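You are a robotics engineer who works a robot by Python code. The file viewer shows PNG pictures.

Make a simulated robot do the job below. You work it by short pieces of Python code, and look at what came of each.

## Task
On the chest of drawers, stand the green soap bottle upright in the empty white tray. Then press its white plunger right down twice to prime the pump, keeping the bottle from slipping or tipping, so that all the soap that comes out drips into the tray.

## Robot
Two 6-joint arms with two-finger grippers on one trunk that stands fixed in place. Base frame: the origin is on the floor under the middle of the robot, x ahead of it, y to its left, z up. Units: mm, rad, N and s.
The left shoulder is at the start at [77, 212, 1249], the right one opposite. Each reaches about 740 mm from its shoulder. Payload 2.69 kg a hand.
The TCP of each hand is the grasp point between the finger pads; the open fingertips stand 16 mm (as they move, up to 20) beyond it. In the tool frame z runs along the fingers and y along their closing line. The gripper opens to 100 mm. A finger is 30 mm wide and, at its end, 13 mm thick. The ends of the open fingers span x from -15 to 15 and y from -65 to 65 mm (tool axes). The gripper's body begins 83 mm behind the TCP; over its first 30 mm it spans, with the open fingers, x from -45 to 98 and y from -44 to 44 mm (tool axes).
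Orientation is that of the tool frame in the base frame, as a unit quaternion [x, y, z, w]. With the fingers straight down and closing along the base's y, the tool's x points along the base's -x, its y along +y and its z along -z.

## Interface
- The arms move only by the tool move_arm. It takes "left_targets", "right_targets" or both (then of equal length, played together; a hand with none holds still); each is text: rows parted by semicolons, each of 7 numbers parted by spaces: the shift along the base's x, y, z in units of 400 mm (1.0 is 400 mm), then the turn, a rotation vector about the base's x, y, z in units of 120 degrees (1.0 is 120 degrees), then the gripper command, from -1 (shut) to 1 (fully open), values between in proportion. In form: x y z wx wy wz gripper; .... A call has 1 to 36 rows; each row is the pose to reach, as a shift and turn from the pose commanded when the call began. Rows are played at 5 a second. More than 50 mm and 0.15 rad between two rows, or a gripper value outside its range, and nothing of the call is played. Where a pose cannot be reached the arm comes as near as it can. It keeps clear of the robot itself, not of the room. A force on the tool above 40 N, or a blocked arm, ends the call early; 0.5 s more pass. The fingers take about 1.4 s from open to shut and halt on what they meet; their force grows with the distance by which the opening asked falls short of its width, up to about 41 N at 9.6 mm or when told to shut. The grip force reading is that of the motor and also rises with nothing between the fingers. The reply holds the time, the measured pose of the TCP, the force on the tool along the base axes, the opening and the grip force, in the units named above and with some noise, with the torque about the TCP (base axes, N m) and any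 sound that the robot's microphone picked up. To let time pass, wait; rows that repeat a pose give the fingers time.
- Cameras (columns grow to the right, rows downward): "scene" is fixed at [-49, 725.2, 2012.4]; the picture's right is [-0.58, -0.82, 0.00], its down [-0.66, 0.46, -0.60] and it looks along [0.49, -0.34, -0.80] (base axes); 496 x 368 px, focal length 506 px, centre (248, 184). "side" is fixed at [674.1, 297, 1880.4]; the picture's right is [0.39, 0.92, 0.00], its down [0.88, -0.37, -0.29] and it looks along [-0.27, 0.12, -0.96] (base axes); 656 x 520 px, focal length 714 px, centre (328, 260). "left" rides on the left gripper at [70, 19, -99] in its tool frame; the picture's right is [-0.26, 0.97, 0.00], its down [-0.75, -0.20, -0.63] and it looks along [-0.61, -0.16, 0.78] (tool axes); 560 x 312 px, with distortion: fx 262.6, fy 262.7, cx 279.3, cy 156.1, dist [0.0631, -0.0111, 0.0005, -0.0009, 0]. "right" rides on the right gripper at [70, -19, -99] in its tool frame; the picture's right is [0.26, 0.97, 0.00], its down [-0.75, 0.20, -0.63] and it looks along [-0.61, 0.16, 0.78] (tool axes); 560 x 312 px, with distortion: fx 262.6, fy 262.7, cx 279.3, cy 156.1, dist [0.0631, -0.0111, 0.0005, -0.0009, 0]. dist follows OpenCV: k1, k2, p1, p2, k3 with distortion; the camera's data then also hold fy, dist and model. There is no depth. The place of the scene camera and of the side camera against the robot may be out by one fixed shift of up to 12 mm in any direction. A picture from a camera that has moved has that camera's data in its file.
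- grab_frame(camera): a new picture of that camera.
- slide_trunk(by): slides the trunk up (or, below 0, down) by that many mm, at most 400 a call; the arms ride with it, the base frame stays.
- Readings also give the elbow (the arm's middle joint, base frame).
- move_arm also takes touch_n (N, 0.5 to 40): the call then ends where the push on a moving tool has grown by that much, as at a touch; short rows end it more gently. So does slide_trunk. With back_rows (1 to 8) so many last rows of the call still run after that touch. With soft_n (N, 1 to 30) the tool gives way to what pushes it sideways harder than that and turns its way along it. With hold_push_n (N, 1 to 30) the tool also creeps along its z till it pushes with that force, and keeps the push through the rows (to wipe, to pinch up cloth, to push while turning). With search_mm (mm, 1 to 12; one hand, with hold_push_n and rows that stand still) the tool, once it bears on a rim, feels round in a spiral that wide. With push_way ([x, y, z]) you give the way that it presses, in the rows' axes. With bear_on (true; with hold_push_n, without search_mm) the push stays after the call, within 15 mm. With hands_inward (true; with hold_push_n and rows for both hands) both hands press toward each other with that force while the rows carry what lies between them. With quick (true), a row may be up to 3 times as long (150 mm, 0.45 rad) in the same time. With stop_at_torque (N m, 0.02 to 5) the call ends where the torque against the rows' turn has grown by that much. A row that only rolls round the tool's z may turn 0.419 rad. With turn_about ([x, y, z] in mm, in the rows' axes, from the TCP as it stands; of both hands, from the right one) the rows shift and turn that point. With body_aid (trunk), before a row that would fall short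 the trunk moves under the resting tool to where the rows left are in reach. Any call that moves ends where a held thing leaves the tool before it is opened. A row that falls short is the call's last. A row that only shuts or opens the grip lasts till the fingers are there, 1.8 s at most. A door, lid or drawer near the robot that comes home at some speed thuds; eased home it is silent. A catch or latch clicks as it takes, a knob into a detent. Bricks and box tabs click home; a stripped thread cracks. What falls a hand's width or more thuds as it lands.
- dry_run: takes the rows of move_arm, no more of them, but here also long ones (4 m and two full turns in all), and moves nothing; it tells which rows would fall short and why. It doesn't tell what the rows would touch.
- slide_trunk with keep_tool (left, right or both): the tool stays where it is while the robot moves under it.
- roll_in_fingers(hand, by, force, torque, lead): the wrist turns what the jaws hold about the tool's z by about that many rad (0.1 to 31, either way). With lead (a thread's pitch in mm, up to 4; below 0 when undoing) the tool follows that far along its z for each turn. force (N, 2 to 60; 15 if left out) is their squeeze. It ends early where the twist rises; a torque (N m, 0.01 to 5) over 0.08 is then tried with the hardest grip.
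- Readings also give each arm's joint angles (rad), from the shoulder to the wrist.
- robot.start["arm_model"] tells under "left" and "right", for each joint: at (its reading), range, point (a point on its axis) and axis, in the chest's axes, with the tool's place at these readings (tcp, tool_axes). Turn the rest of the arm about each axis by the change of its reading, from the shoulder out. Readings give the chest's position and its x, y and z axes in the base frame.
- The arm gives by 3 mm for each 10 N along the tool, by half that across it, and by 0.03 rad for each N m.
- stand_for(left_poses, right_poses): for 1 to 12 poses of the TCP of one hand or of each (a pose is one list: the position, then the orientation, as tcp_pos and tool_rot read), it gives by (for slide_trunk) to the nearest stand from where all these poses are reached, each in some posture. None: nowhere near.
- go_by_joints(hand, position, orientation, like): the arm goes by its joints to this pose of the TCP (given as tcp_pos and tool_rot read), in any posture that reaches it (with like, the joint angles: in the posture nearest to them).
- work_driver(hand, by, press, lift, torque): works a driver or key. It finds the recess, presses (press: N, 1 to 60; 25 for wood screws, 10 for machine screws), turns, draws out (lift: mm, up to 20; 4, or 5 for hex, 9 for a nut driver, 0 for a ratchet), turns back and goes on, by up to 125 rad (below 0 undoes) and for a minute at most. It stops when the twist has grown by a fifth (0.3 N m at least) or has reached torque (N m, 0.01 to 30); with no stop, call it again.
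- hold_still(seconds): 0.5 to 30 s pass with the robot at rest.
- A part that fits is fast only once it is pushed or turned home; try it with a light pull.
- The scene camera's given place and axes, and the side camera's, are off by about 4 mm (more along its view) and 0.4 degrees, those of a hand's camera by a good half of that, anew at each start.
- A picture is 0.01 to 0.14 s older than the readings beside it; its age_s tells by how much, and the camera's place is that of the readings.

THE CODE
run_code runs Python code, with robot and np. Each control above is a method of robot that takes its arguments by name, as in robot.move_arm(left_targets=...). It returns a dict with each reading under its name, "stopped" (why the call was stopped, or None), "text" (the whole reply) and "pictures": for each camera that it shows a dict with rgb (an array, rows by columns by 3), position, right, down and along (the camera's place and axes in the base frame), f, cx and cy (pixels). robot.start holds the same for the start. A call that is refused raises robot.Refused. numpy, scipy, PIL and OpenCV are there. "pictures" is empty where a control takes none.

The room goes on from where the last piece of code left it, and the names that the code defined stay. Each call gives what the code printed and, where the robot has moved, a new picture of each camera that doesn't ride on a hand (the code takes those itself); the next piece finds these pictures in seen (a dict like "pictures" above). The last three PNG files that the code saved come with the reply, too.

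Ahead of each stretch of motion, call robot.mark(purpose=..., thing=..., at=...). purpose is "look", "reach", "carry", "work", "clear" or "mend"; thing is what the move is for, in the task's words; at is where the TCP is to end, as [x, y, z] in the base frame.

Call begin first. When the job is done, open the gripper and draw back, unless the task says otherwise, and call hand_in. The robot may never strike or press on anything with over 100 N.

Request:
begin()

```text
The code runs in /workdir/runs/start0.
time: 0.0
left_tcp_pos: [251.1, 286.2, 1252.1]
left_tool_rot: [-0.001, 1.0, 0.0, 0.0]
left_contact_force: [0.0, 1.1, -0.8]
left_wrist_torque: [-0.01, 0.0, 0.02]
left_opening: 99.8
left_finger_force: 0.1
left_joint angles: [0.375, 2.274, 0.0, 2.084, -0.778, 1.573, -2.649]
left_elbow: [61.0, 430.3, 1436.3]
right_tcp_pos: [525.5, 31.8, 1238.2]
right_tool_rot: [0.0, 1.0, 0.0, 0.0]
right_contact_force: [0.8, -0.1, -0.2]
right_wrist_torque: [-0.03, 0.05, -0.02]
right_opening: 100.0
right_finger_force: 0.0
right_joint angles: [1.913, 0.058, 0.0, 0.215, -2.728, 2.011, -2.71]
right_elbow: [341.2, -104.8, 1366.6]
trunk travel left (down, up): [-806.0, 134.0]
chest position: [-0.9, 1.1, 1247.4]
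chest axes: [[1.0, -0.0002, -0.0001], [0.0002, 1.0, -0.0002], [0.0001, 0.0002, 1.0]]
at 0 s; pictures: scene, side
```

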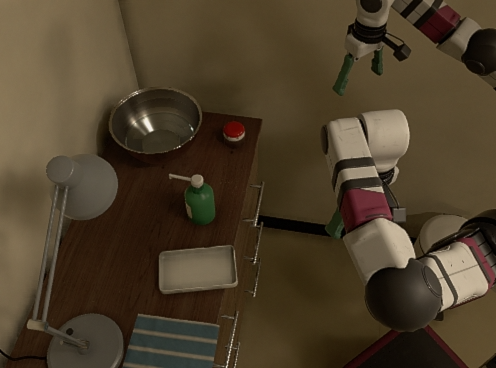

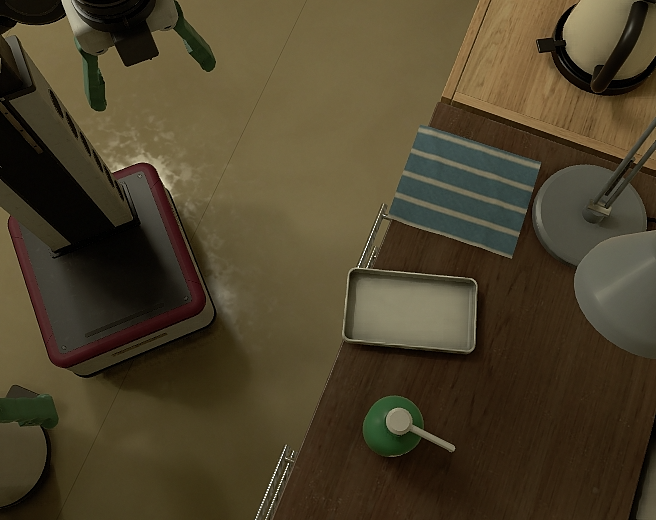

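```python
from PIL import Image
import json
s=robot.start
print(s.keys())
print(s['arm_model'])
for k,p in s['pictures'].items():
    print(k,{a:b for a,b in p.items() if a!='rgb'})
def save(p,name,box=None,scale=3,gain=1.0):
    im=Image.fromarray(np.clip((p['rgb']/255.)**(1/gain)*255,0,255).astype(np.uint8))
    if box: im=im.crop(box)
    im=im.resize((int(im.width*scale),int(im.height*scale)),Image.BICUBIC)
    im.save(name)
save(s['pictures']['scene'],'a.png',(140,150,280,310),7,1.4)
save(s['pictures']['side'],'b.png',(320,240,520,480),5,1.4)
```

```text
dict_keys(['stopped', 'text', 'time', 'left_tcp_pos', 'left_tool_rot', 'left_contact_force', 'left_wrist_torque', 'left_opening', 'left_finger_force', 'left_joint angles', 'left_elbow', 'right_tcp_pos', 'right_tool_rot', 'right_contact_force', 'right_wrist_torque', 'right_opening', 'right_finger_force', 'right_joint angles', 'right_elbow', 'trunk travel left (down, up)', 'chest position', 'chest axes', 'pictures', 'arm_model'])
{'left': {'at': [0.37612, 2.27347, 0.0, 2.08322, -0.77789, 1.57237, -2.64941], 'range': [[-1.15192, 2.96706], [-0.40143, 2.56563], [0.0, 0.0], [0.03491, 2.51327], [-2.86234, 2.86234], [-2.00713, 2.00713], [-3.00197, 3.00197]], 'point': [[69.8, 147.8, 0.1], [76.8, 211.6, 1.4], [64.4, 278.2, 54.9], [61.0, 430.5, 189.4], [136.4, 411.9, 209.2], [250.6, 286.1, 209.5], [250.6, 286.1, 154.5]], 'axis': [[0.0, -0.9553, -0.2957], [0.9301, -0.1086, 0.351], [0.0, 0.0, 0.0], [0.338, 0.6273, -0.7016], [-0.8812, 0.4727, -0.0018], [0.4727, 0.8812, 0.0003], [-0.0003, -0.0001, 1.0]], 'slides': [False, False, False, False, False, False, False], 'tcp': [250.6, 286.1, 4.5], 'tool_axes': [[-1.0, 0.0002, -0.0003], [0.0002, 1.0, 0.0001], [0.0003, 0.0001, -1.0]]}, 'right': {'at': [1.91271, 0.05707, 0.0, 0.21398, -2.7276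, 2.00992, -2.7105], 'range': [[-1.15192, 2.96706], [-0.40143, 2.56563], [0.0, 0.0], [0.03491, 2.51327], [-2.86234, 2.86234], [-2.00713, 2.00713], [-3.00197, 3.00197]], 'point': [[69.8, -148.2, 0.0], [87.7, -205.0, 24.3], [166.6, -176.8, 45.0], [341.5, -103.6, 118.1], [417.8, -80.7, 127.3], [525.7, 31.4, 195.4], [525.7, 31.5, 140.4]], 'axis': [[0.0, -0.9554, 0.2954], [0.3354, -0.2783, -0.9], [0.0, 0.0, 0.0], [0.2266, -0.9035, 0.3638], [0.8224, 0.3776, 0.4256], [-0.4174, 0.9087, 0.0003], [0.0003, 0.0005, -1.0]], 'slides': [False, False, False, False, False, False, False], 'tcp': [525.7, 31.5, -9.6], 'tool_axes': [[-1.0, 0.0004, -0.0003], [0.0004, 1.0, 0.0005], [0.0003, 0.0005, -1.0]]}}
scene {'position': array([ -49. ,  725.2, 2012.4]), 'right': array([-0.5753, -0.818 ,  0.    ]), 'down': array([-0.6572,  0.4622, -0.5954]), 'along': array([ 0.487 , -0.3425, -0.8034]), 'f': 505.5, 'cx': 248.0, 'cy': 184.0, 'age_s': 0.126}
right {'position': array([ 455.5,   13.6, 1336.8]), 'right': array([-2.579e-01,  9.662e-01, -1.000e-04]), 'down': array([0.7512, 0.2006, 0.6289]), 'along': array([ 0.6077,  0.162 , -0.7775]), 'f': 262.6, 'cx': 279.3, 'cy': 156.1, 'fy': 262.7, 'dist': array([ 0.0631, -0.0111,  0.0005, -0.0009,  0.    ]), 'model': 'radial', 'age_s': 0.026}
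left {'position': array([ 180. ,  304.3, 1350.7]), 'right': array([ 2.581e-01,  9.662e-01, -5.000e-04]), 'down': array([ 0.7502, -0.2   ,  0.6303]), 'along': array([ 0.6088, -0.1631, -0.7764]), 'f': 262.6, 'cx': 279.3, 'cy': 156.1, 'fy': 262.7, 'dist': array([ 0.0631, -0.0111,  0.0005, -0.0009,  0.    ]), 'model': 'radial', 'age_s': 0.041}
side {'position': array([ 674.1,  297. , 1880.4]), 'right': array([0.392, 0.92 , 0.   ]), 'down': array([ 0.8791, -0.3746, -0.2946]), 'along': array([-0.271 ,  0.1155, -0.9556]), 'f': 714.3, 'cx': 328.0, 'cy': 260.0, 'age_s': 0.068}
at 0 s; pictures: a.png, b.png
```

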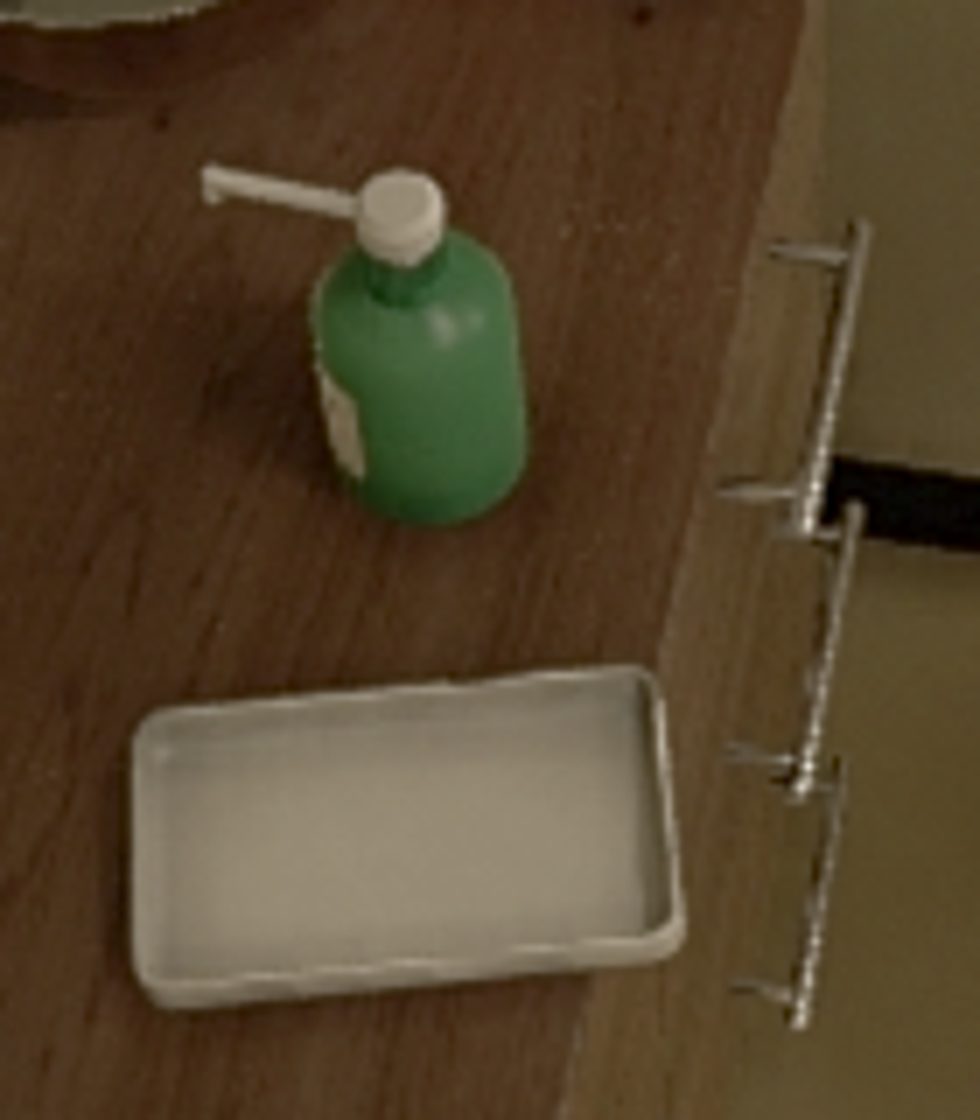

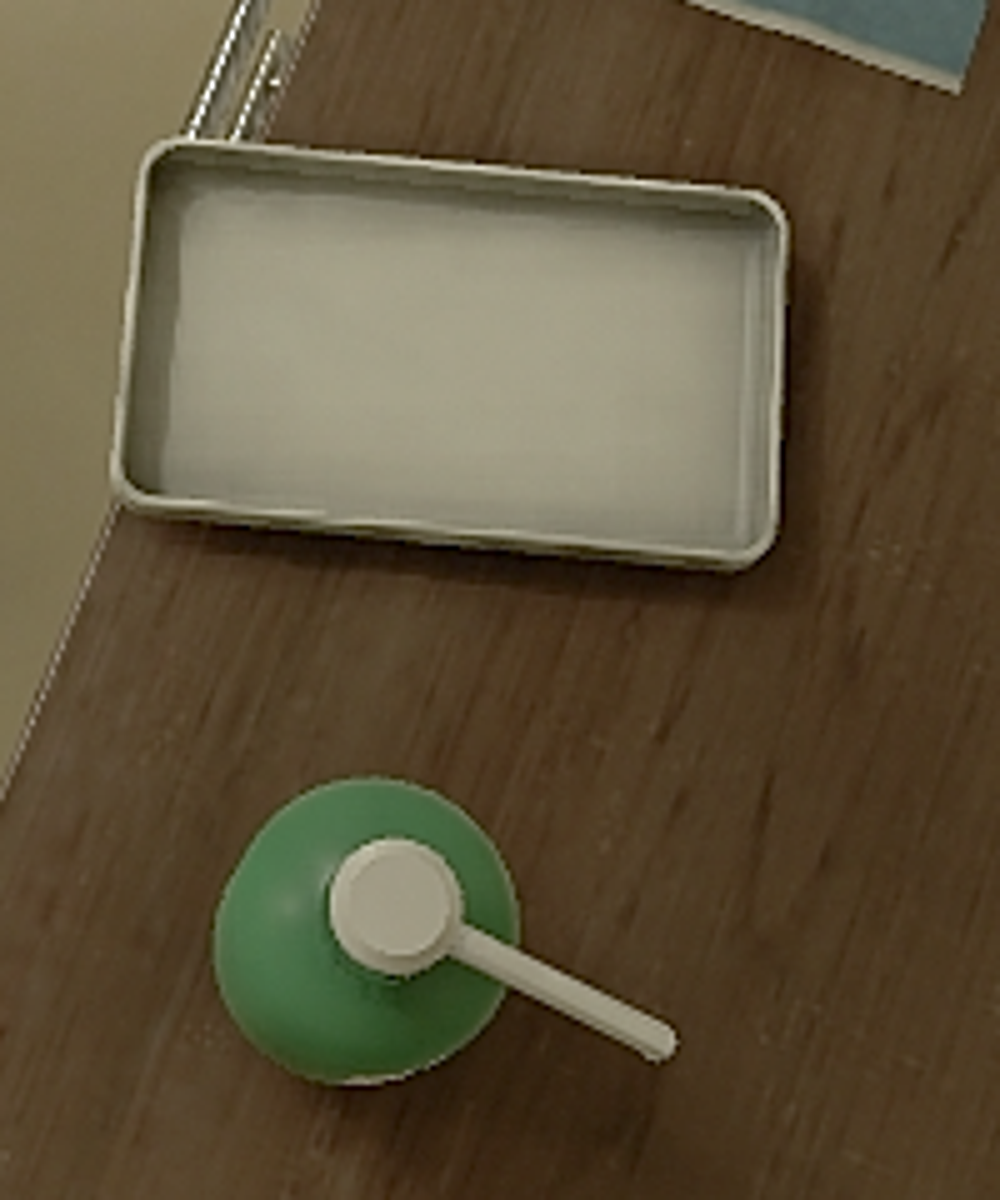

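```python
import cv2
P0=s['pictures']
def ray(p,u,v):
    if 'dist' in p:
        K=np.array([[p['f'],0,p['cx']],[0,p['fy'],p['cy']],[0,0,1]])
        x,y=cv2.undistortPoints(np.array([[[u,v]]],float),K,np.array(p['dist']))[0,0]
    else: x,y=(u-p['cx'])/p['f'],(v-p['cy'])/p['f']
    d=np.array(p['along'])+x*np.array(p['right'])+y*np.array(p['down'])
    return np.array(p['position'],float),d/np.linalg.norm(d)
def tri(*rs):
    A=np.zeros((3,3));b=np.zeros(3)
    for o,d in rs:
        M=np.eye(3)-np.outer(d,d);A+=M;b+=M@o
    X=np.linalg.solve(A,b)
    return X,[float(np.linalg.norm(np.cross(X-o,d))) for o,d in rs]
def onz(p,u,v,z):
    o,d=ray(p,u,v);return o+d*(z-o[2])/d[2]
def proj(p,X):
    X=np.atleast_2d(X)-p['position']
    c=np.stack([X@p['right'],X@p['down'],X@p['along']],1)
    if 'dist' in p:
        K=np.array([[p['f'],0,p['cx']],[0,p['fy'],p['cy']],[0,0,1]])
        return cv2.projectPoints(c,np.zeros(3),np.zeros(3),K,np.array(p['dist']))[0][:,0]
    return np.stack([p['cx']+p['f']*c[:,0]/c[:,2],p['cy']+p['f']*c[:,1]/c[:,2]],1)
np.set_printoptions(precision=1,suppress=True)
A=lambda u,v:(140+u/7-.5,150+v/7-.5)
B=lambda u,v:(320+u/5-.5,240+v/5-.5)
pts={'plunger':((400,200),(395,902)),'tip':((211,175),(668,1047)),
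'trayNearFar(x+,y-)':((655,668),(118,497)),'tray(x+,y+)':((140,715),(768,560)),'tray(x-,y+)':((145,985),(783,200)),'tray(x-,y-)':((680,935),(152,145))}
for k,(a,b) in pts.items():
    print(k,*tri(ray(P0['scene'],*A(*a)),ray(P0['side'],*B(*b))))
for k,(a,b) in {'cloth1':((138,314),(512,257)),'cloth2':((220,325),(387,217))}.items():
    print(k,*tri(ray(P0['scene'],*a),ray(P0['side'],*b)))
save(P0['right'],'a.png',None,2,1.3)
save(P0['left'],'b.png',None,2,1.3)
save(P0['scene'],'c.png',None,2.4,1.4)
```

```text
plunger [ 642.5  397.5 1019.4] [3.105313666104705, 3.105313666104727]
tip [ 697.8  443.8 1010. ] [3.199799399305499, 3.19979939930557]
trayNearFar(x+,y-) [503.9 388.3 877.8] [4.222954661188488, 4.222954661188327]
tray(x+,y+) [593.5 551.  880. ] [2.5338685661597076, 2.533868566159681]
tray(x-,y+) [500.4 601.7 879.7] [3.1099332553361263, 3.109933255336075]
tray(x-,y-) [411.7 439.7 875.1] [3.751042957687855, 3.7510429576877553]
cloth1 [486.8 672.7 860.1] [3.1044123523925955, 3.1044123523927083]
cloth2 [353.5 527.6 855.4] [3.835925637348084, 3.835925637347885]
at 0 s; pictures: a.png, b.png, c.png
```

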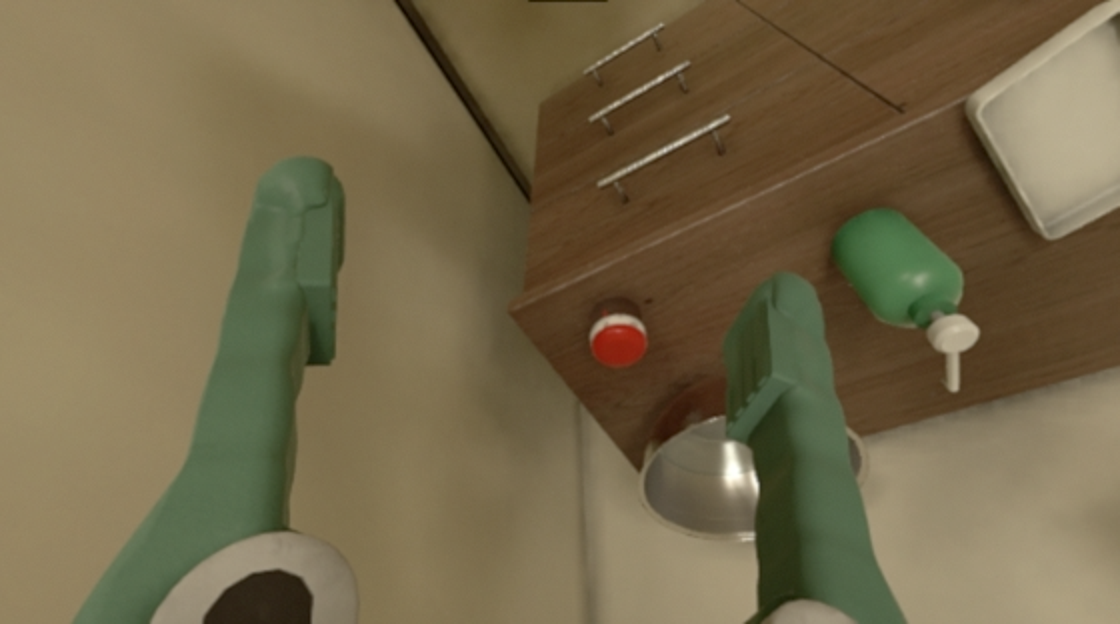

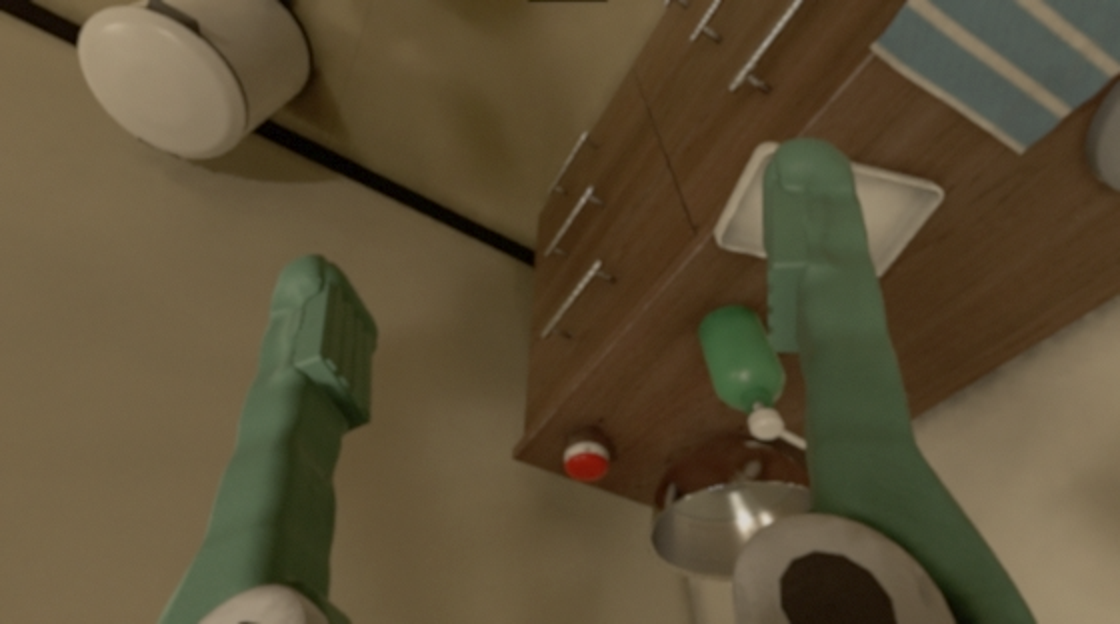

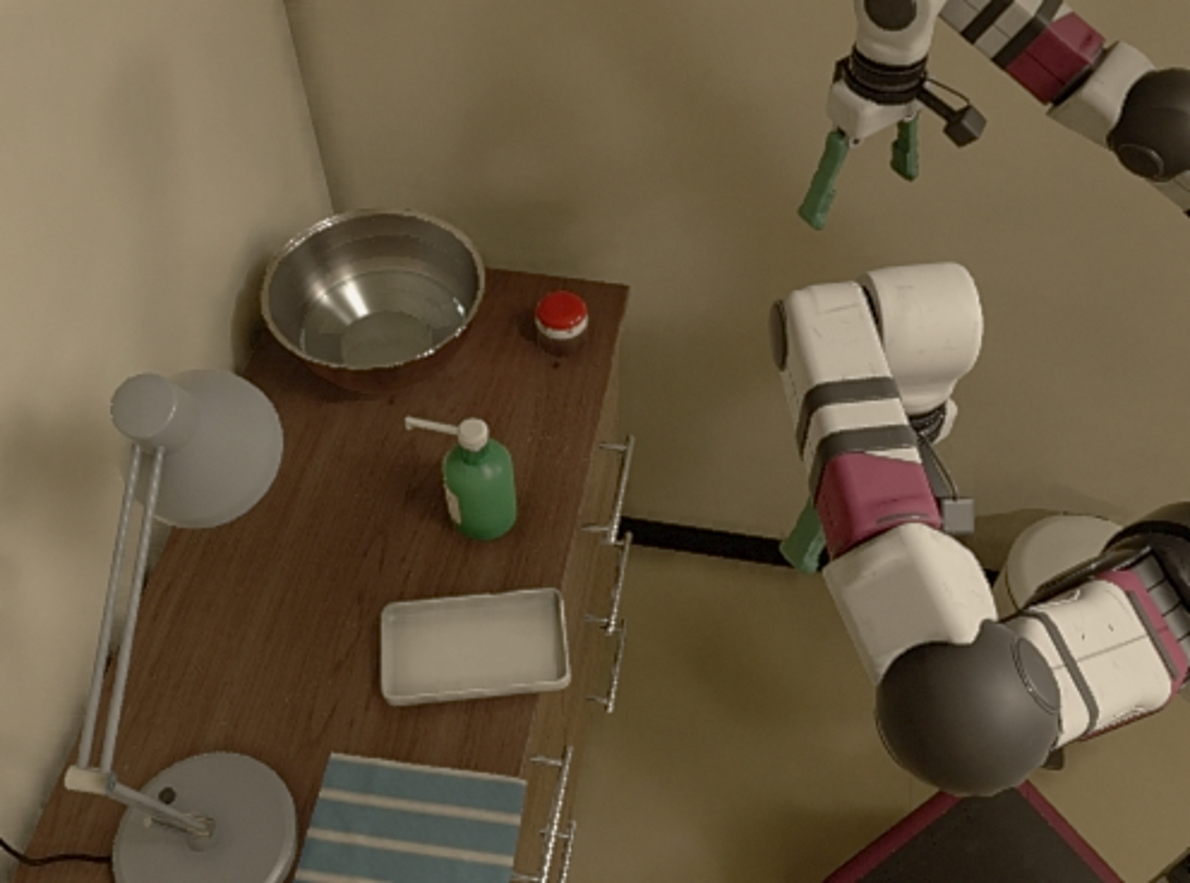

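```python
def avg(cam,n=6):
    ims=[]
    for i in range(n):
        r=robot.grab_frame(camera=cam);p=r['pictures'][cam];ims.append(p['rgb'].astype(float))
    p=dict(p);p['rgb']=np.mean(ims,0);return p
Q0={c:avg(c) for c in ['scene','side','left','right']}
save(Q0['right'],'a.png',(400,0,560,210),6,1.3)
save(Q0['left'],'b.png',(335,55,485,235),7,1.3)
save(Q0['scene'],'c.png',(160,165,230,235),14,1.5)
```

```text
at 0 s; pictures: a.png, b.png, c.png
```

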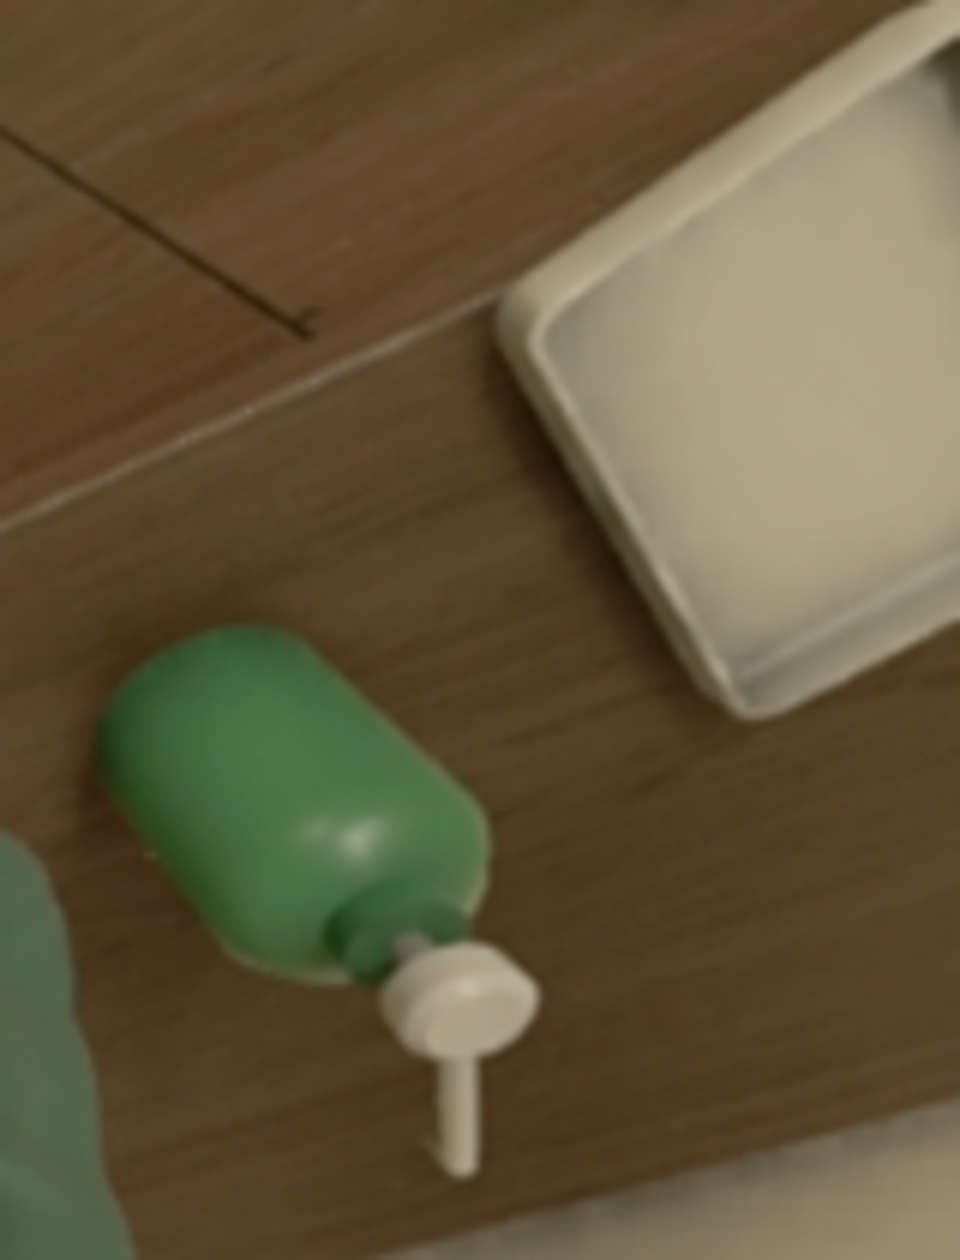

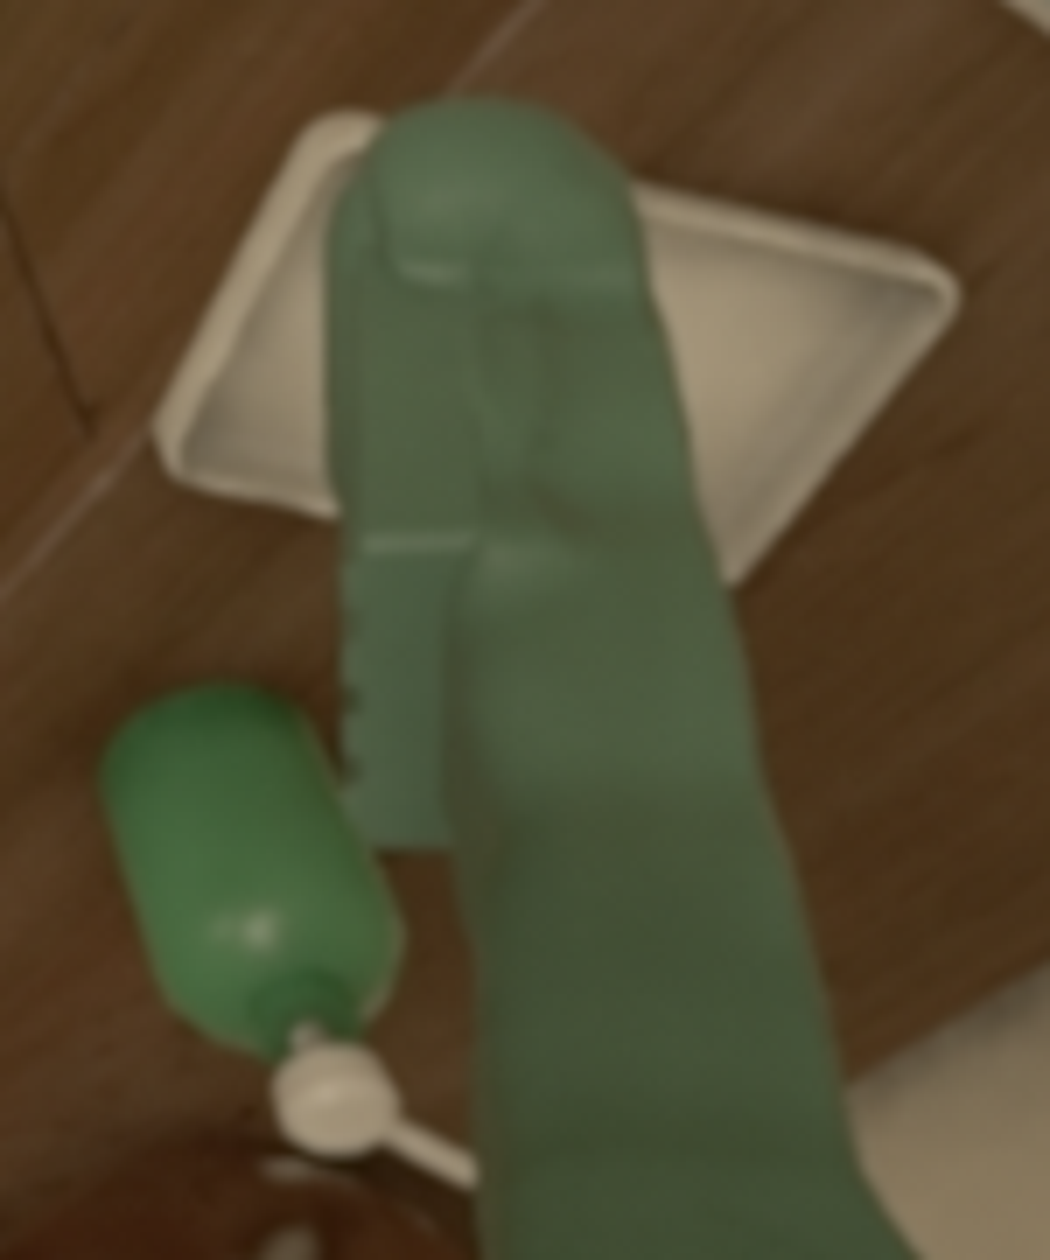

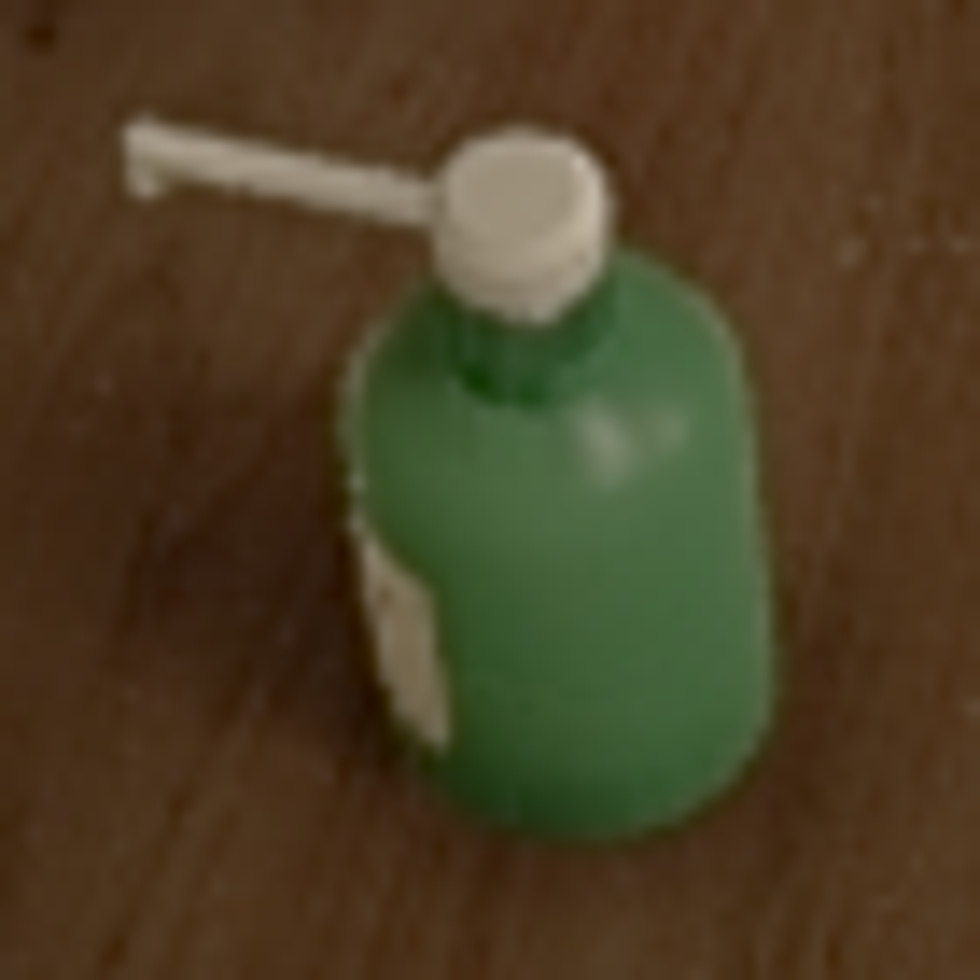

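```python
from scipy.optimize import least_squares
from scipy.spatial.transform import Rotation as Rot, Slerp
def Z(x0,y0,k): return lambda u,v:(x0+u/k-.5,y0+v/k-.5)
zr=Z(400,0,6);zl=Z(335,55,7);zs=Z(160,165,14);h2=Z(0,0,2);s24=Z(0,0,2.4)
obs={
'plunger':{'scene':zs(518,190),'side':B(396,901),'right':zr(474,1013),'left':zl(340,1117)},
'tip':{'scene':zs(143,140),'side':B(660,1042),'right':zr(460,1160)},
't1':{'scene':A(652,672),'side':B(123,493),'right':zr(535,330),'left':zl(172,465)},
't2':{'scene':A(143,720),'side':B(765,553),'right':zr(752,712)},
't3':{'scene':A(148,980),'side':B(778,205),'left':zl(948,290)},
't4':{'scene':A(674,930),'side':B(155,150),'left':zl(345,150)},
'jar':{'scene':s24(561,309),'right':h2(619,346),'left':h2(587,467)},
'corner':{'scene':s24(629,286),'right':h2(509,311),'left':h2(515,456)},
'cloth1':{'scene':s24(331,754),'side':B(960,93),'left':h2(1021,154)},
'cloth2':{'scene':s24(527,780),'side':(386.5,216.5),'left':h2(871,47)},
}
cams=['scene','side','left','right'];names=list(obs)
def adj(p,d):
    q=dict(p);R=Rot.from_rotvec(d[3:]).as_matrix()
    q['position']=p['position']+d[:3]
    for k in['right','down','along']:q[k]=R@p[k]
    return q
def res(x):
    sh=x[:3];D=x[3:27].reshape(4,6);X=x[27:].reshape(-1,3);r=[sh/5]
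    C={}
    for i,c in enumerate(cams):
        d=D[i].copy()
        if i<2:d[:3]+=sh
        C[c]=adj(Q0[c],d);k=1 if i<2 else .55
        r+= [D[i,:3]/(3*k),D[i,3:]/(0.005*k)]
    for j,n in enumerate(names):
        for c,uv in obs[n].items(): r.append((proj(C[c],X[j])[0]-uv)/0.6)
    zt=X[2:6,2];r.append((zt-zt.mean())/0.3)
    res.C=C
    return np.concatenate(r)
X0=np.array([tri(*[ray(Q0[c],*uv) for c,uv in obs[n].items()])[0] for n in names])
sol=least_squares(res,np.r_[np.zeros(27),X0.ravel()],x_scale='jac');res(sol.x);C0=res.C
Xs=dict(zip(names,sol.x[27:].reshape(-1,3)))
cov=np.linalg.inv(sol.jac.T@sol.jac);sd=np.sqrt(np.diag(cov))[27:].reshape(-1,3)
for n,e in zip(names,sd):print(n,Xs[n],e)
print(sol.cost,sol.x[:3]);print(sol.x[3:27].reshape(4,6)*[1,1,1,1000,1000,1000])
# lamp
print('lamp base',tri(ray(C0['scene'],*s24(203,828)),ray(C0['side'],597,211)))
save(Q0['side'],'a.png',(456,60,656,400),3.5,1.3)
save(Q0['scene'],'b.png',(10,140,160,368),5,1.3)
```

```text
plunger [ 651.8  400.2 1007.5] [2.2 2.1 2.5]
tip [ 706.3  445.6 1000. ] [2.4 2.3 2.8]
t1 [512.1 394.2 868.6] [1.9 2.1 3.1]
t2 [600.7 554.9 868.5] [2.2 2.6 3.1]
t3 [510.2 604.3 868.5] [2.1 2.7 3.1]
t4 [422.4 444.2 868.6] [1.8 2.2 3.1]
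jar [820.8 179.  902.2] [4.1 1.9 4.2]
corner [850.2  55.3 842.4] [5.1 2.2 5.6]
cloth1 [497.5 677.4 850.3] [2.1 3.1 3.5]
cloth2 [361.2 532.8 849.1] [1.8 2.5 3.7]
12.846611812998479 [ 6.1 -0.6 -2.4]
[[ 0.9  0.8 -1.9  5.8 -0.7  0.9]
 [ 1.3 -1.   1.   0.4 -0.1 -5. ]
 [ 0.7  1.2  0.4 -0.1 -2.6  3.7]
 [-1.3 -1.2 -0.1 -0.4  1.9  0.4]]
lamp base (array([487.6, 813.3, 883.8]), [2.6102016182208145, 2.610201618220837])
at 0 s; pictures: a.png, b.png
```

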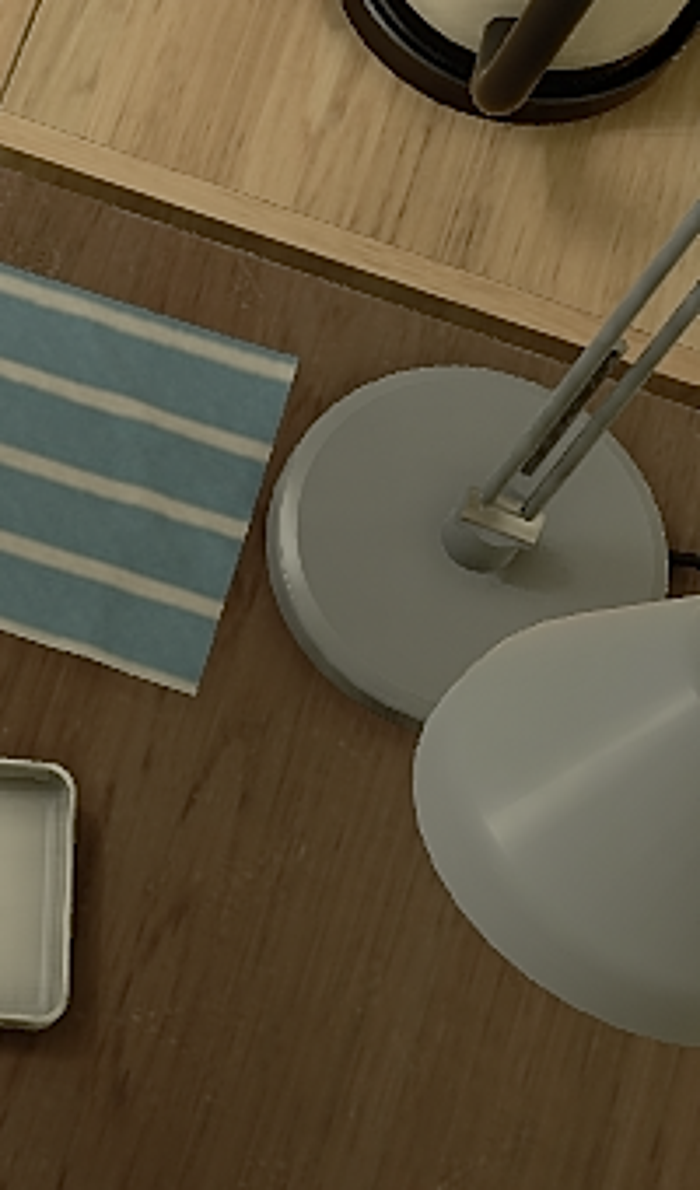

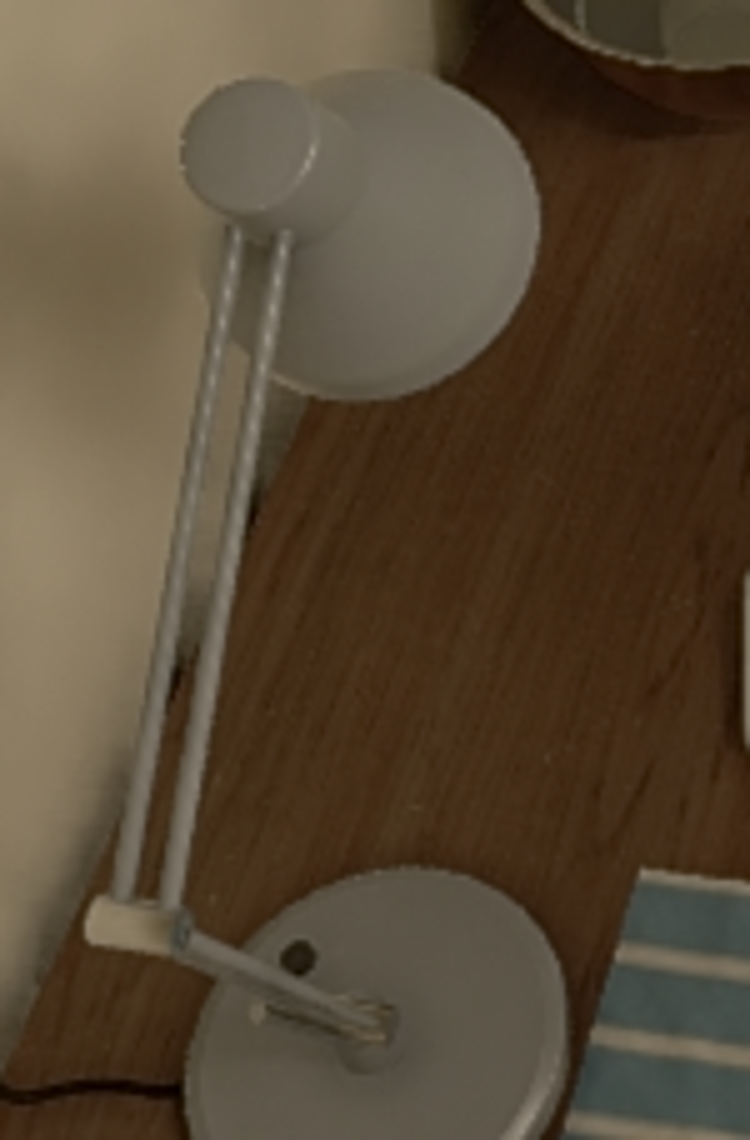

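```python
from PIL import ImageDraw
def circ(c,r,n=48,R=np.eye(3)):
    t=np.linspace(0,2*np.pi,n+1);return np.array(c)+(np.stack([r*np.cos(t),r*np.sin(t),0*t],1))@R.T
def over(p,curves,box,k,gain=1.4):
    im=Image.fromarray(np.clip((p['rgb']/255.)**(1/gain)*255,0,255).astype(np.uint8)).crop(box)
    im=im.resize((int(im.width*k),int(im.height*k)),Image.BICUBIC);d=ImageDraw.Draw(im)
    for c in curves:
        uv=(proj(p,c)+.5-box[:2])*k
        d.line([tuple(x) for x in uv],fill=(255,0,255),width=1)
    return im
def hcat(ims,name):
    W=sum(i.width for i in ims);H=max(i.height for i in ims);o=Image.new('RGB',(W,H));x=0
    for i in ims:o.paste(i,(x,0));x+=i.width
    o.save(name)
bx,by=Xs['plunger'][:2]
cv=[circ((bx,by,849),37),circ((bx,by,937),37.5),circ((bx,by,975),16),circ((bx,by,1005),16)]
hcat([over(C0['scene'],cv,(160,165,230,235),8),over(C0['side'],cv,(350,385,435,470),7)],'a.png')
hcat([over(C0['right'],cv,(405,95,505,205),6),over(C0['left'],cv,(335,145,415,235),7)],'b.png')
zb=Z(10,140,5);za=Z(456,60,3.5)
print('shade',tri(ray(C0['scene'],*zb(370,235)),ray(C0['side'],*za(660,820))))
# kinematics
M=s['arm_model']['left']
def fk(q,cz=1247.4,M=M,full=False):
    R=np.eye(3);t=np.zeros(3);pts=[]
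    for i in range(7):
        p=np.array(M['point'][i]);a=np.array(M['axis'][i])
        pts.append(R@p+t)
        Ri=Rot.from_rotvec(a*(q[i]-M['at'][i])).as_matrix()
        t=R@(p-Ri@p)+t;R=R@Ri
    o=np.array([0,0,cz])
    P=R@np.array(M['tcp'])+t+o;Rt=R@np.array(M['tool_axes']).T
    return (P,Rt,np.array(pts)+o) if full else (P,Rt)
idx=[0,1,3,4,5,6];rg=np.array(M['range'])[idx]
def ik(P,Rt,q0,cz=1247.4,M=M):
    def f(x):
        q=np.zeros(7);q[idx]=x;p,R=fk(q,cz,M)
        return np.r_[p-P,300*Rot.from_matrix(R@Rt.T).as_rotvec()]
    r=least_squares(f,np.clip(np.array(q0)[idx],rg[:,0]+1e-4,rg[:,1]-1e-4),bounds=(rg[:,0],rg[:,1]))
    q=np.zeros(7);q[idx]=r.x;return q,np.linalg.norm(r.fun)
def ori(az,dn,roll=0):
    a,d=np.radians([az,dn]);z=np.array([np.cos(a)*np.cos(d),np.sin(a)*np.cos(d),-np.sin(d)]);y=np.array([-np.sin(a),np.cos(a),0])
    return np.stack([np.cross(y,z),y,z],1)@Rot.from_rotvec([0,0,np.radians(roll)]).as_matrix()
q0=np.array(s['left_joint angles'])
np.set_printoptions(precision=2,suppress=True)
def track(poses,q,cz=1247.4,n=8,show=True):
    P,R=fk(q,cz)
    for P1,R1 in poses:
        sl=Slerp([0,1],Rot.from_matrix([R,R1]));worst=0;dq=0
        for t in np.linspace(0,1,n+1)[1:]:
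            qn,e=ik(P+(np.array(P1)-P)*t,sl(t).as_matrix(),q,cz);worst=max(worst,e);dq=max(dq,abs(qn-q).max());q=qn
        P,R=np.array(P1,float),R1
        if show:print(P,'q',q,'err %.1f worst %.1f dq %.2f'%(e,worst,dq),'elbow',fk(q,cz,full=True)[2][3].round())
    return q
for cz in (1247,1150):
  for dn in (35,45):
    print(cz,dn)
    R1=ori(18,dn);R2=ori(39,dn)
    track([(np.array([652,400,912])-100*R1[:,2],R1),((652,400,912),R1),((497,474,916),R2),(np.array([497,474,916])-100*R2[:,2],R2),((497,474,1060),ori(39,90)),((497,474,1005),ori(39,90))],q0,cz)
```

```text
shade (array([ 643.1,  655.9, 1186.4]), [0.7638472287280631, 0.7638472287280156])
1247 35
[574.09 374.69 969.36] q [-1.09  2.57  0.    1.82 -0.63 -0.61 -3.  ] err 122.3 worst 122.3 dq 0.56 elbow [ 229.  402. 1380.]
[652. 400. 912.] q [-1.14  2.57  0.    1.69 -0.73 -0.57 -2.89] err 205.7 worst 205.7 dq 0.02 elbow [ 232.  405. 1372.]
[497. 474. 916.] q [-1.15  2.57  0.    1.8  -0.26 -0.53 -3.  ] err 120.1 worst 190.1 dq 0.08 elbow [ 232.  405. 1371.]
[433.34 422.45 973.36] q [-1.15  2.57  0.    2.05 -0.21 -0.83 -3.  ] err 81.7 worst 112.8 dq 0.05 elbow [ 232.  405. 1371.]
[ 497.  474. 1060.] q [-0.99  2.57  0.    1.26 -0.23  0.84 -3.  ] err 63.6 worst 63.6 dq 0.43 elbow [ 223.  398. 1395.]
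[ 497.  474. 1005.] q [-1.06  2.57  0.    1.36 -0.21  0.67 -3.  ] err 80.7 worst 80.7 dq 0.02 elbow [ 227.  401. 1385.]
1247 45
[584.75 378.15 982.71] q [-1.01  2.57  0.    1.79 -0.6  -0.38 -3.  ] err 120.8 worst 120.8 dq 0.31 elbow [ 224.  398. 1393.]
[652. 400. 912.] q [-1.09  2.57  0.    1.72 -0.67 -0.42 -2.94] err 206.8 worst 206.8 dq 0.02 elbow [ 229.  402. 1380.]
[497. 474. 916.] q [-1.15  2.57  0.    1.75 -0.28 -0.36 -3.  ] err 102.8 worst 190.1 dq 0.08 elbow [ 232.  405. 1371.]
[442.05 429.5  986.71] q [-1.15  2.57  0.    1.92 -0.26 -0.57 -3.  ] err 56.4 worst 93.4 dq 0.04 elbow [ 232.  405. 1371.]
[ 497.  474. 1060.] q [-0.99  2.57  0.    1.26 -0.23  0.84 -3.  ] err 63.6 worst 63.6 dq 0.47 elbow [ 223.  398. 1395.]
[ 497.  474. 1005.] q [-1.06  2.57  0.    1.36 -0.21  0.67 -3.  ] err 80.7 worst 80.7 dq 0.02 elbow [ 227.  401. 1385.]
1150 35
[574.09 374.69 969.36] q [-0.92  2.57  0.    1.77 -0.6  -0.43 -3.  ] err 75.4 worst 75.4 dq 0.48 elbow [ 218.  394. 1309.]
[652. 400. 912.] q [-0.99  2.57  0.    1.7  -0.61 -0.45 -3.  ] err 152.6 worst 152.6 dq 0.01 elbow [ 223.  398. 1298.]
[497. 474. 916.] q [-1.15  2.57  0.    1.75 -0.27 -0.58 -3.  ] err 54.5 worst 135.6 dq 0.06 elbow [ 232.  405. 1274.]
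[433.34 422.45 973.36] q [-1.15  2.57  0.    2.12 -0.2  -1.03 -3.  ] err 82.0 worst 82.0 dq 0.08 elbow [ 232.  405. 1274.]
[ 497.  474. 1060.] q [-0.86  2.57  0.    1.06 -0.26  1.15 -3.  ] err 51.0 worst 90.0 dq 1.00 elbow [ 213.  392. 1316.]
[ 497.  474. 1005.] q [-0.94  2.57  0.    1.18 -0.24  0.98 -3.  ] err 55.4 worst 55.4 dq 0.02 elbow [ 219.  395. 1306.]
1150 45
[584.75 378.15 982.71] q [-0.83  2.57  0.    1.72 -0.57 -0.16 -3.  ] err 79.0 worst 79.0 dq 0.25 elbow [ 210.  390. 1321.]
[652. 400. 912.] q [-0.94  2.57  0.    1.69 -0.58 -0.28 -3.  ] err 156.6 worst 156.6 dq 0.02 elbow [ 220.  395. 1305.]
[497. 474. 916.] q [-1.15  2.57  0.    1.67 -0.29 -0.36 -3.  ] err 42.1 worst 138.6 dq 0.04 elbow [ 232.  405. 1274.]
[442.05 429.5  986.71] q [-1.07  2.57  0.    1.87 -0.25 -0.52 -3.  ] err 91.9 worst 91.9 dq 0.04 elbow [ 228.  401. 1286.]
[ 497.  474. 1060.] q [-0.86  2.57  0.    1.06 -0.26  1.15 -3.  ] err 51.0 worst 51.0 dq 1.38 elbow [ 213.  392. 1316.]
[ 497.  474. 1005.] q [-0.94  2.57  0.    1.18 -0.24  0.98 -3.  ] err 55.4 worst 55.4 dq 0.02 elbow [ 219.  395. 1306.]
at 0 s; pictures: a.png, b.png
```

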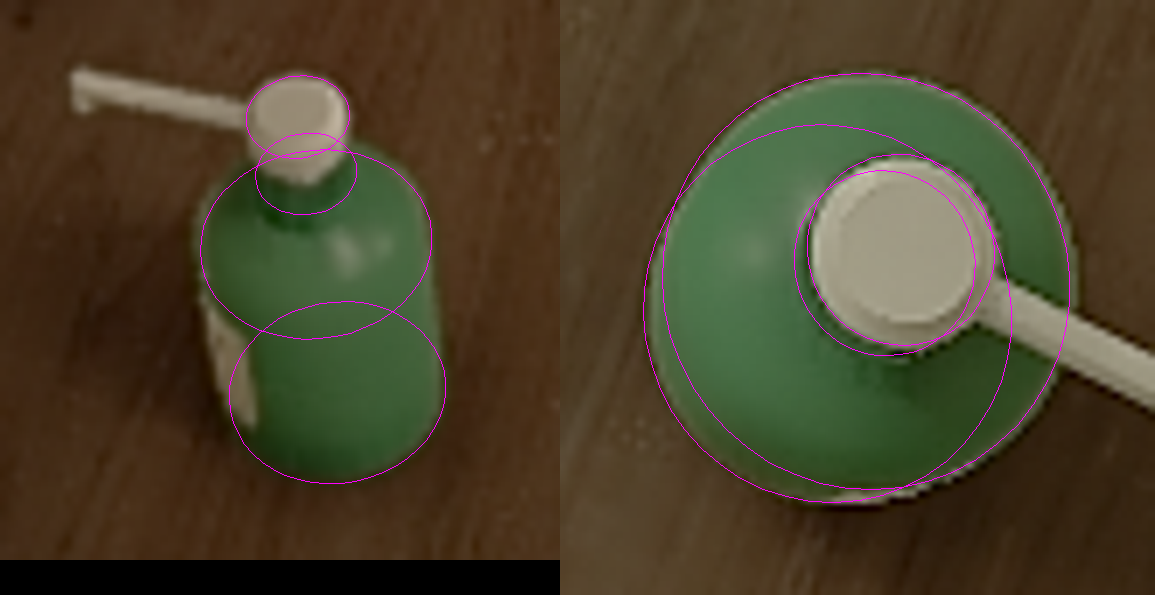

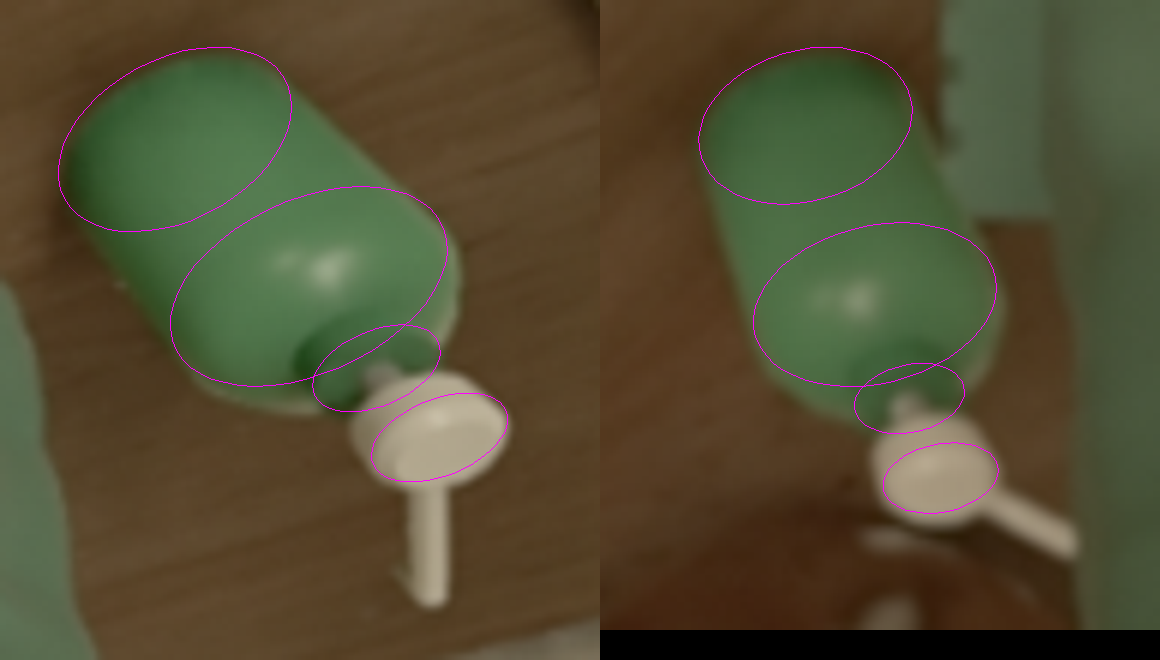

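```python
rng=np.random.default_rng(0)
def allik(P,R,cz,n=25,M=M):
    out=[]
    for i in range(n):
        q=np.zeros(7);q[idx]=rng.uniform(rg[:,0],rg[:,1])
        q,e=ik(np.array(P,float),R,q,cz,M)
        if e<.5 and not any(abs(q-o).max()<.05 for o in out):out.append(q)
    return out
for cz in (1247,1150,1050):
    for nm,P,R in [('grasp',(652,400,912),ori(18,40)),('place',(497,474,916),ori(39,40)),('press',(497,474,1015),ori(39,90))]:
        for q in allik(P,R,cz): print(cz,nm,q,fk(q,cz,full=True)[2][3].round())
quat=lambda R:list(map(float,Rot.from_matrix(R).as_quat()))
print(robot.stand_for(left_poses=[[652,400,912]+quat(ori(18,40)),[497,474,916]+quat(ori(39,40)),[497,474,1015]+quat(ori(39,90))])['text'])
for dn in (0,15):
  print(robot.stand_for(right_poses=[[490,462,920]+quat(ori(58,dn,180))])['text'])
```

```text
1247 grasp [ 0.62  0.58  0.    0.88 -2.77  0.71 -2.94] [ 263.  350. 1075.]
1247 grasp [ 0.61  0.34  0.    0.99  0.   -0.78  0.44] [ 268.  286. 1043.]
1247 place [ 0.15  0.44  0.    1.63 -0.17 -1.13  0.83] [142. 333. 994.]
1247 press [ 0.82  0.97  0.    0.79 -2.42  1.84 -2.86] [ 268.  420. 1177.]
1150 grasp [ 0.66  0.7   0.    1.16 -2.72  1.04 -2.87] [ 266.  374. 1003.]
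1150 grasp [ 0.65  0.42  0.    1.3   0.09 -1.14  0.41] [277. 306. 963.]
1150 place [ 0.23  0.6   0.    1.89  0.   -1.47  0.82] [164. 371. 927.]
1150 place [ 0.24  1.05  0.    1.79 -2.73  1.35 -2.23] [ 150.  457. 1018.]
1050 grasp [ 0.8   0.52  0.    1.44  0.18 -1.42  0.41] [303. 322. 905.]
1050 grasp [ 0.81  0.81  0.    1.26 -2.65  1.28 -2.86] [284. 389. 950.]
1050 place [ 0.39  0.82  0.    2.04  0.23 -1.76  0.87] [198. 412. 882.]
1050 place [-0.79  2.54  0.    1.99  0.44 -0.62  2.53] [ 203.  395. 1223.]
1050 place [ 0.4   1.26  0.    1.83 -2.49  1.52 -2.22] [167. 478. 986.]
by: 0.0
by: None
by: None
at 0 s; pictures: scene, side
```

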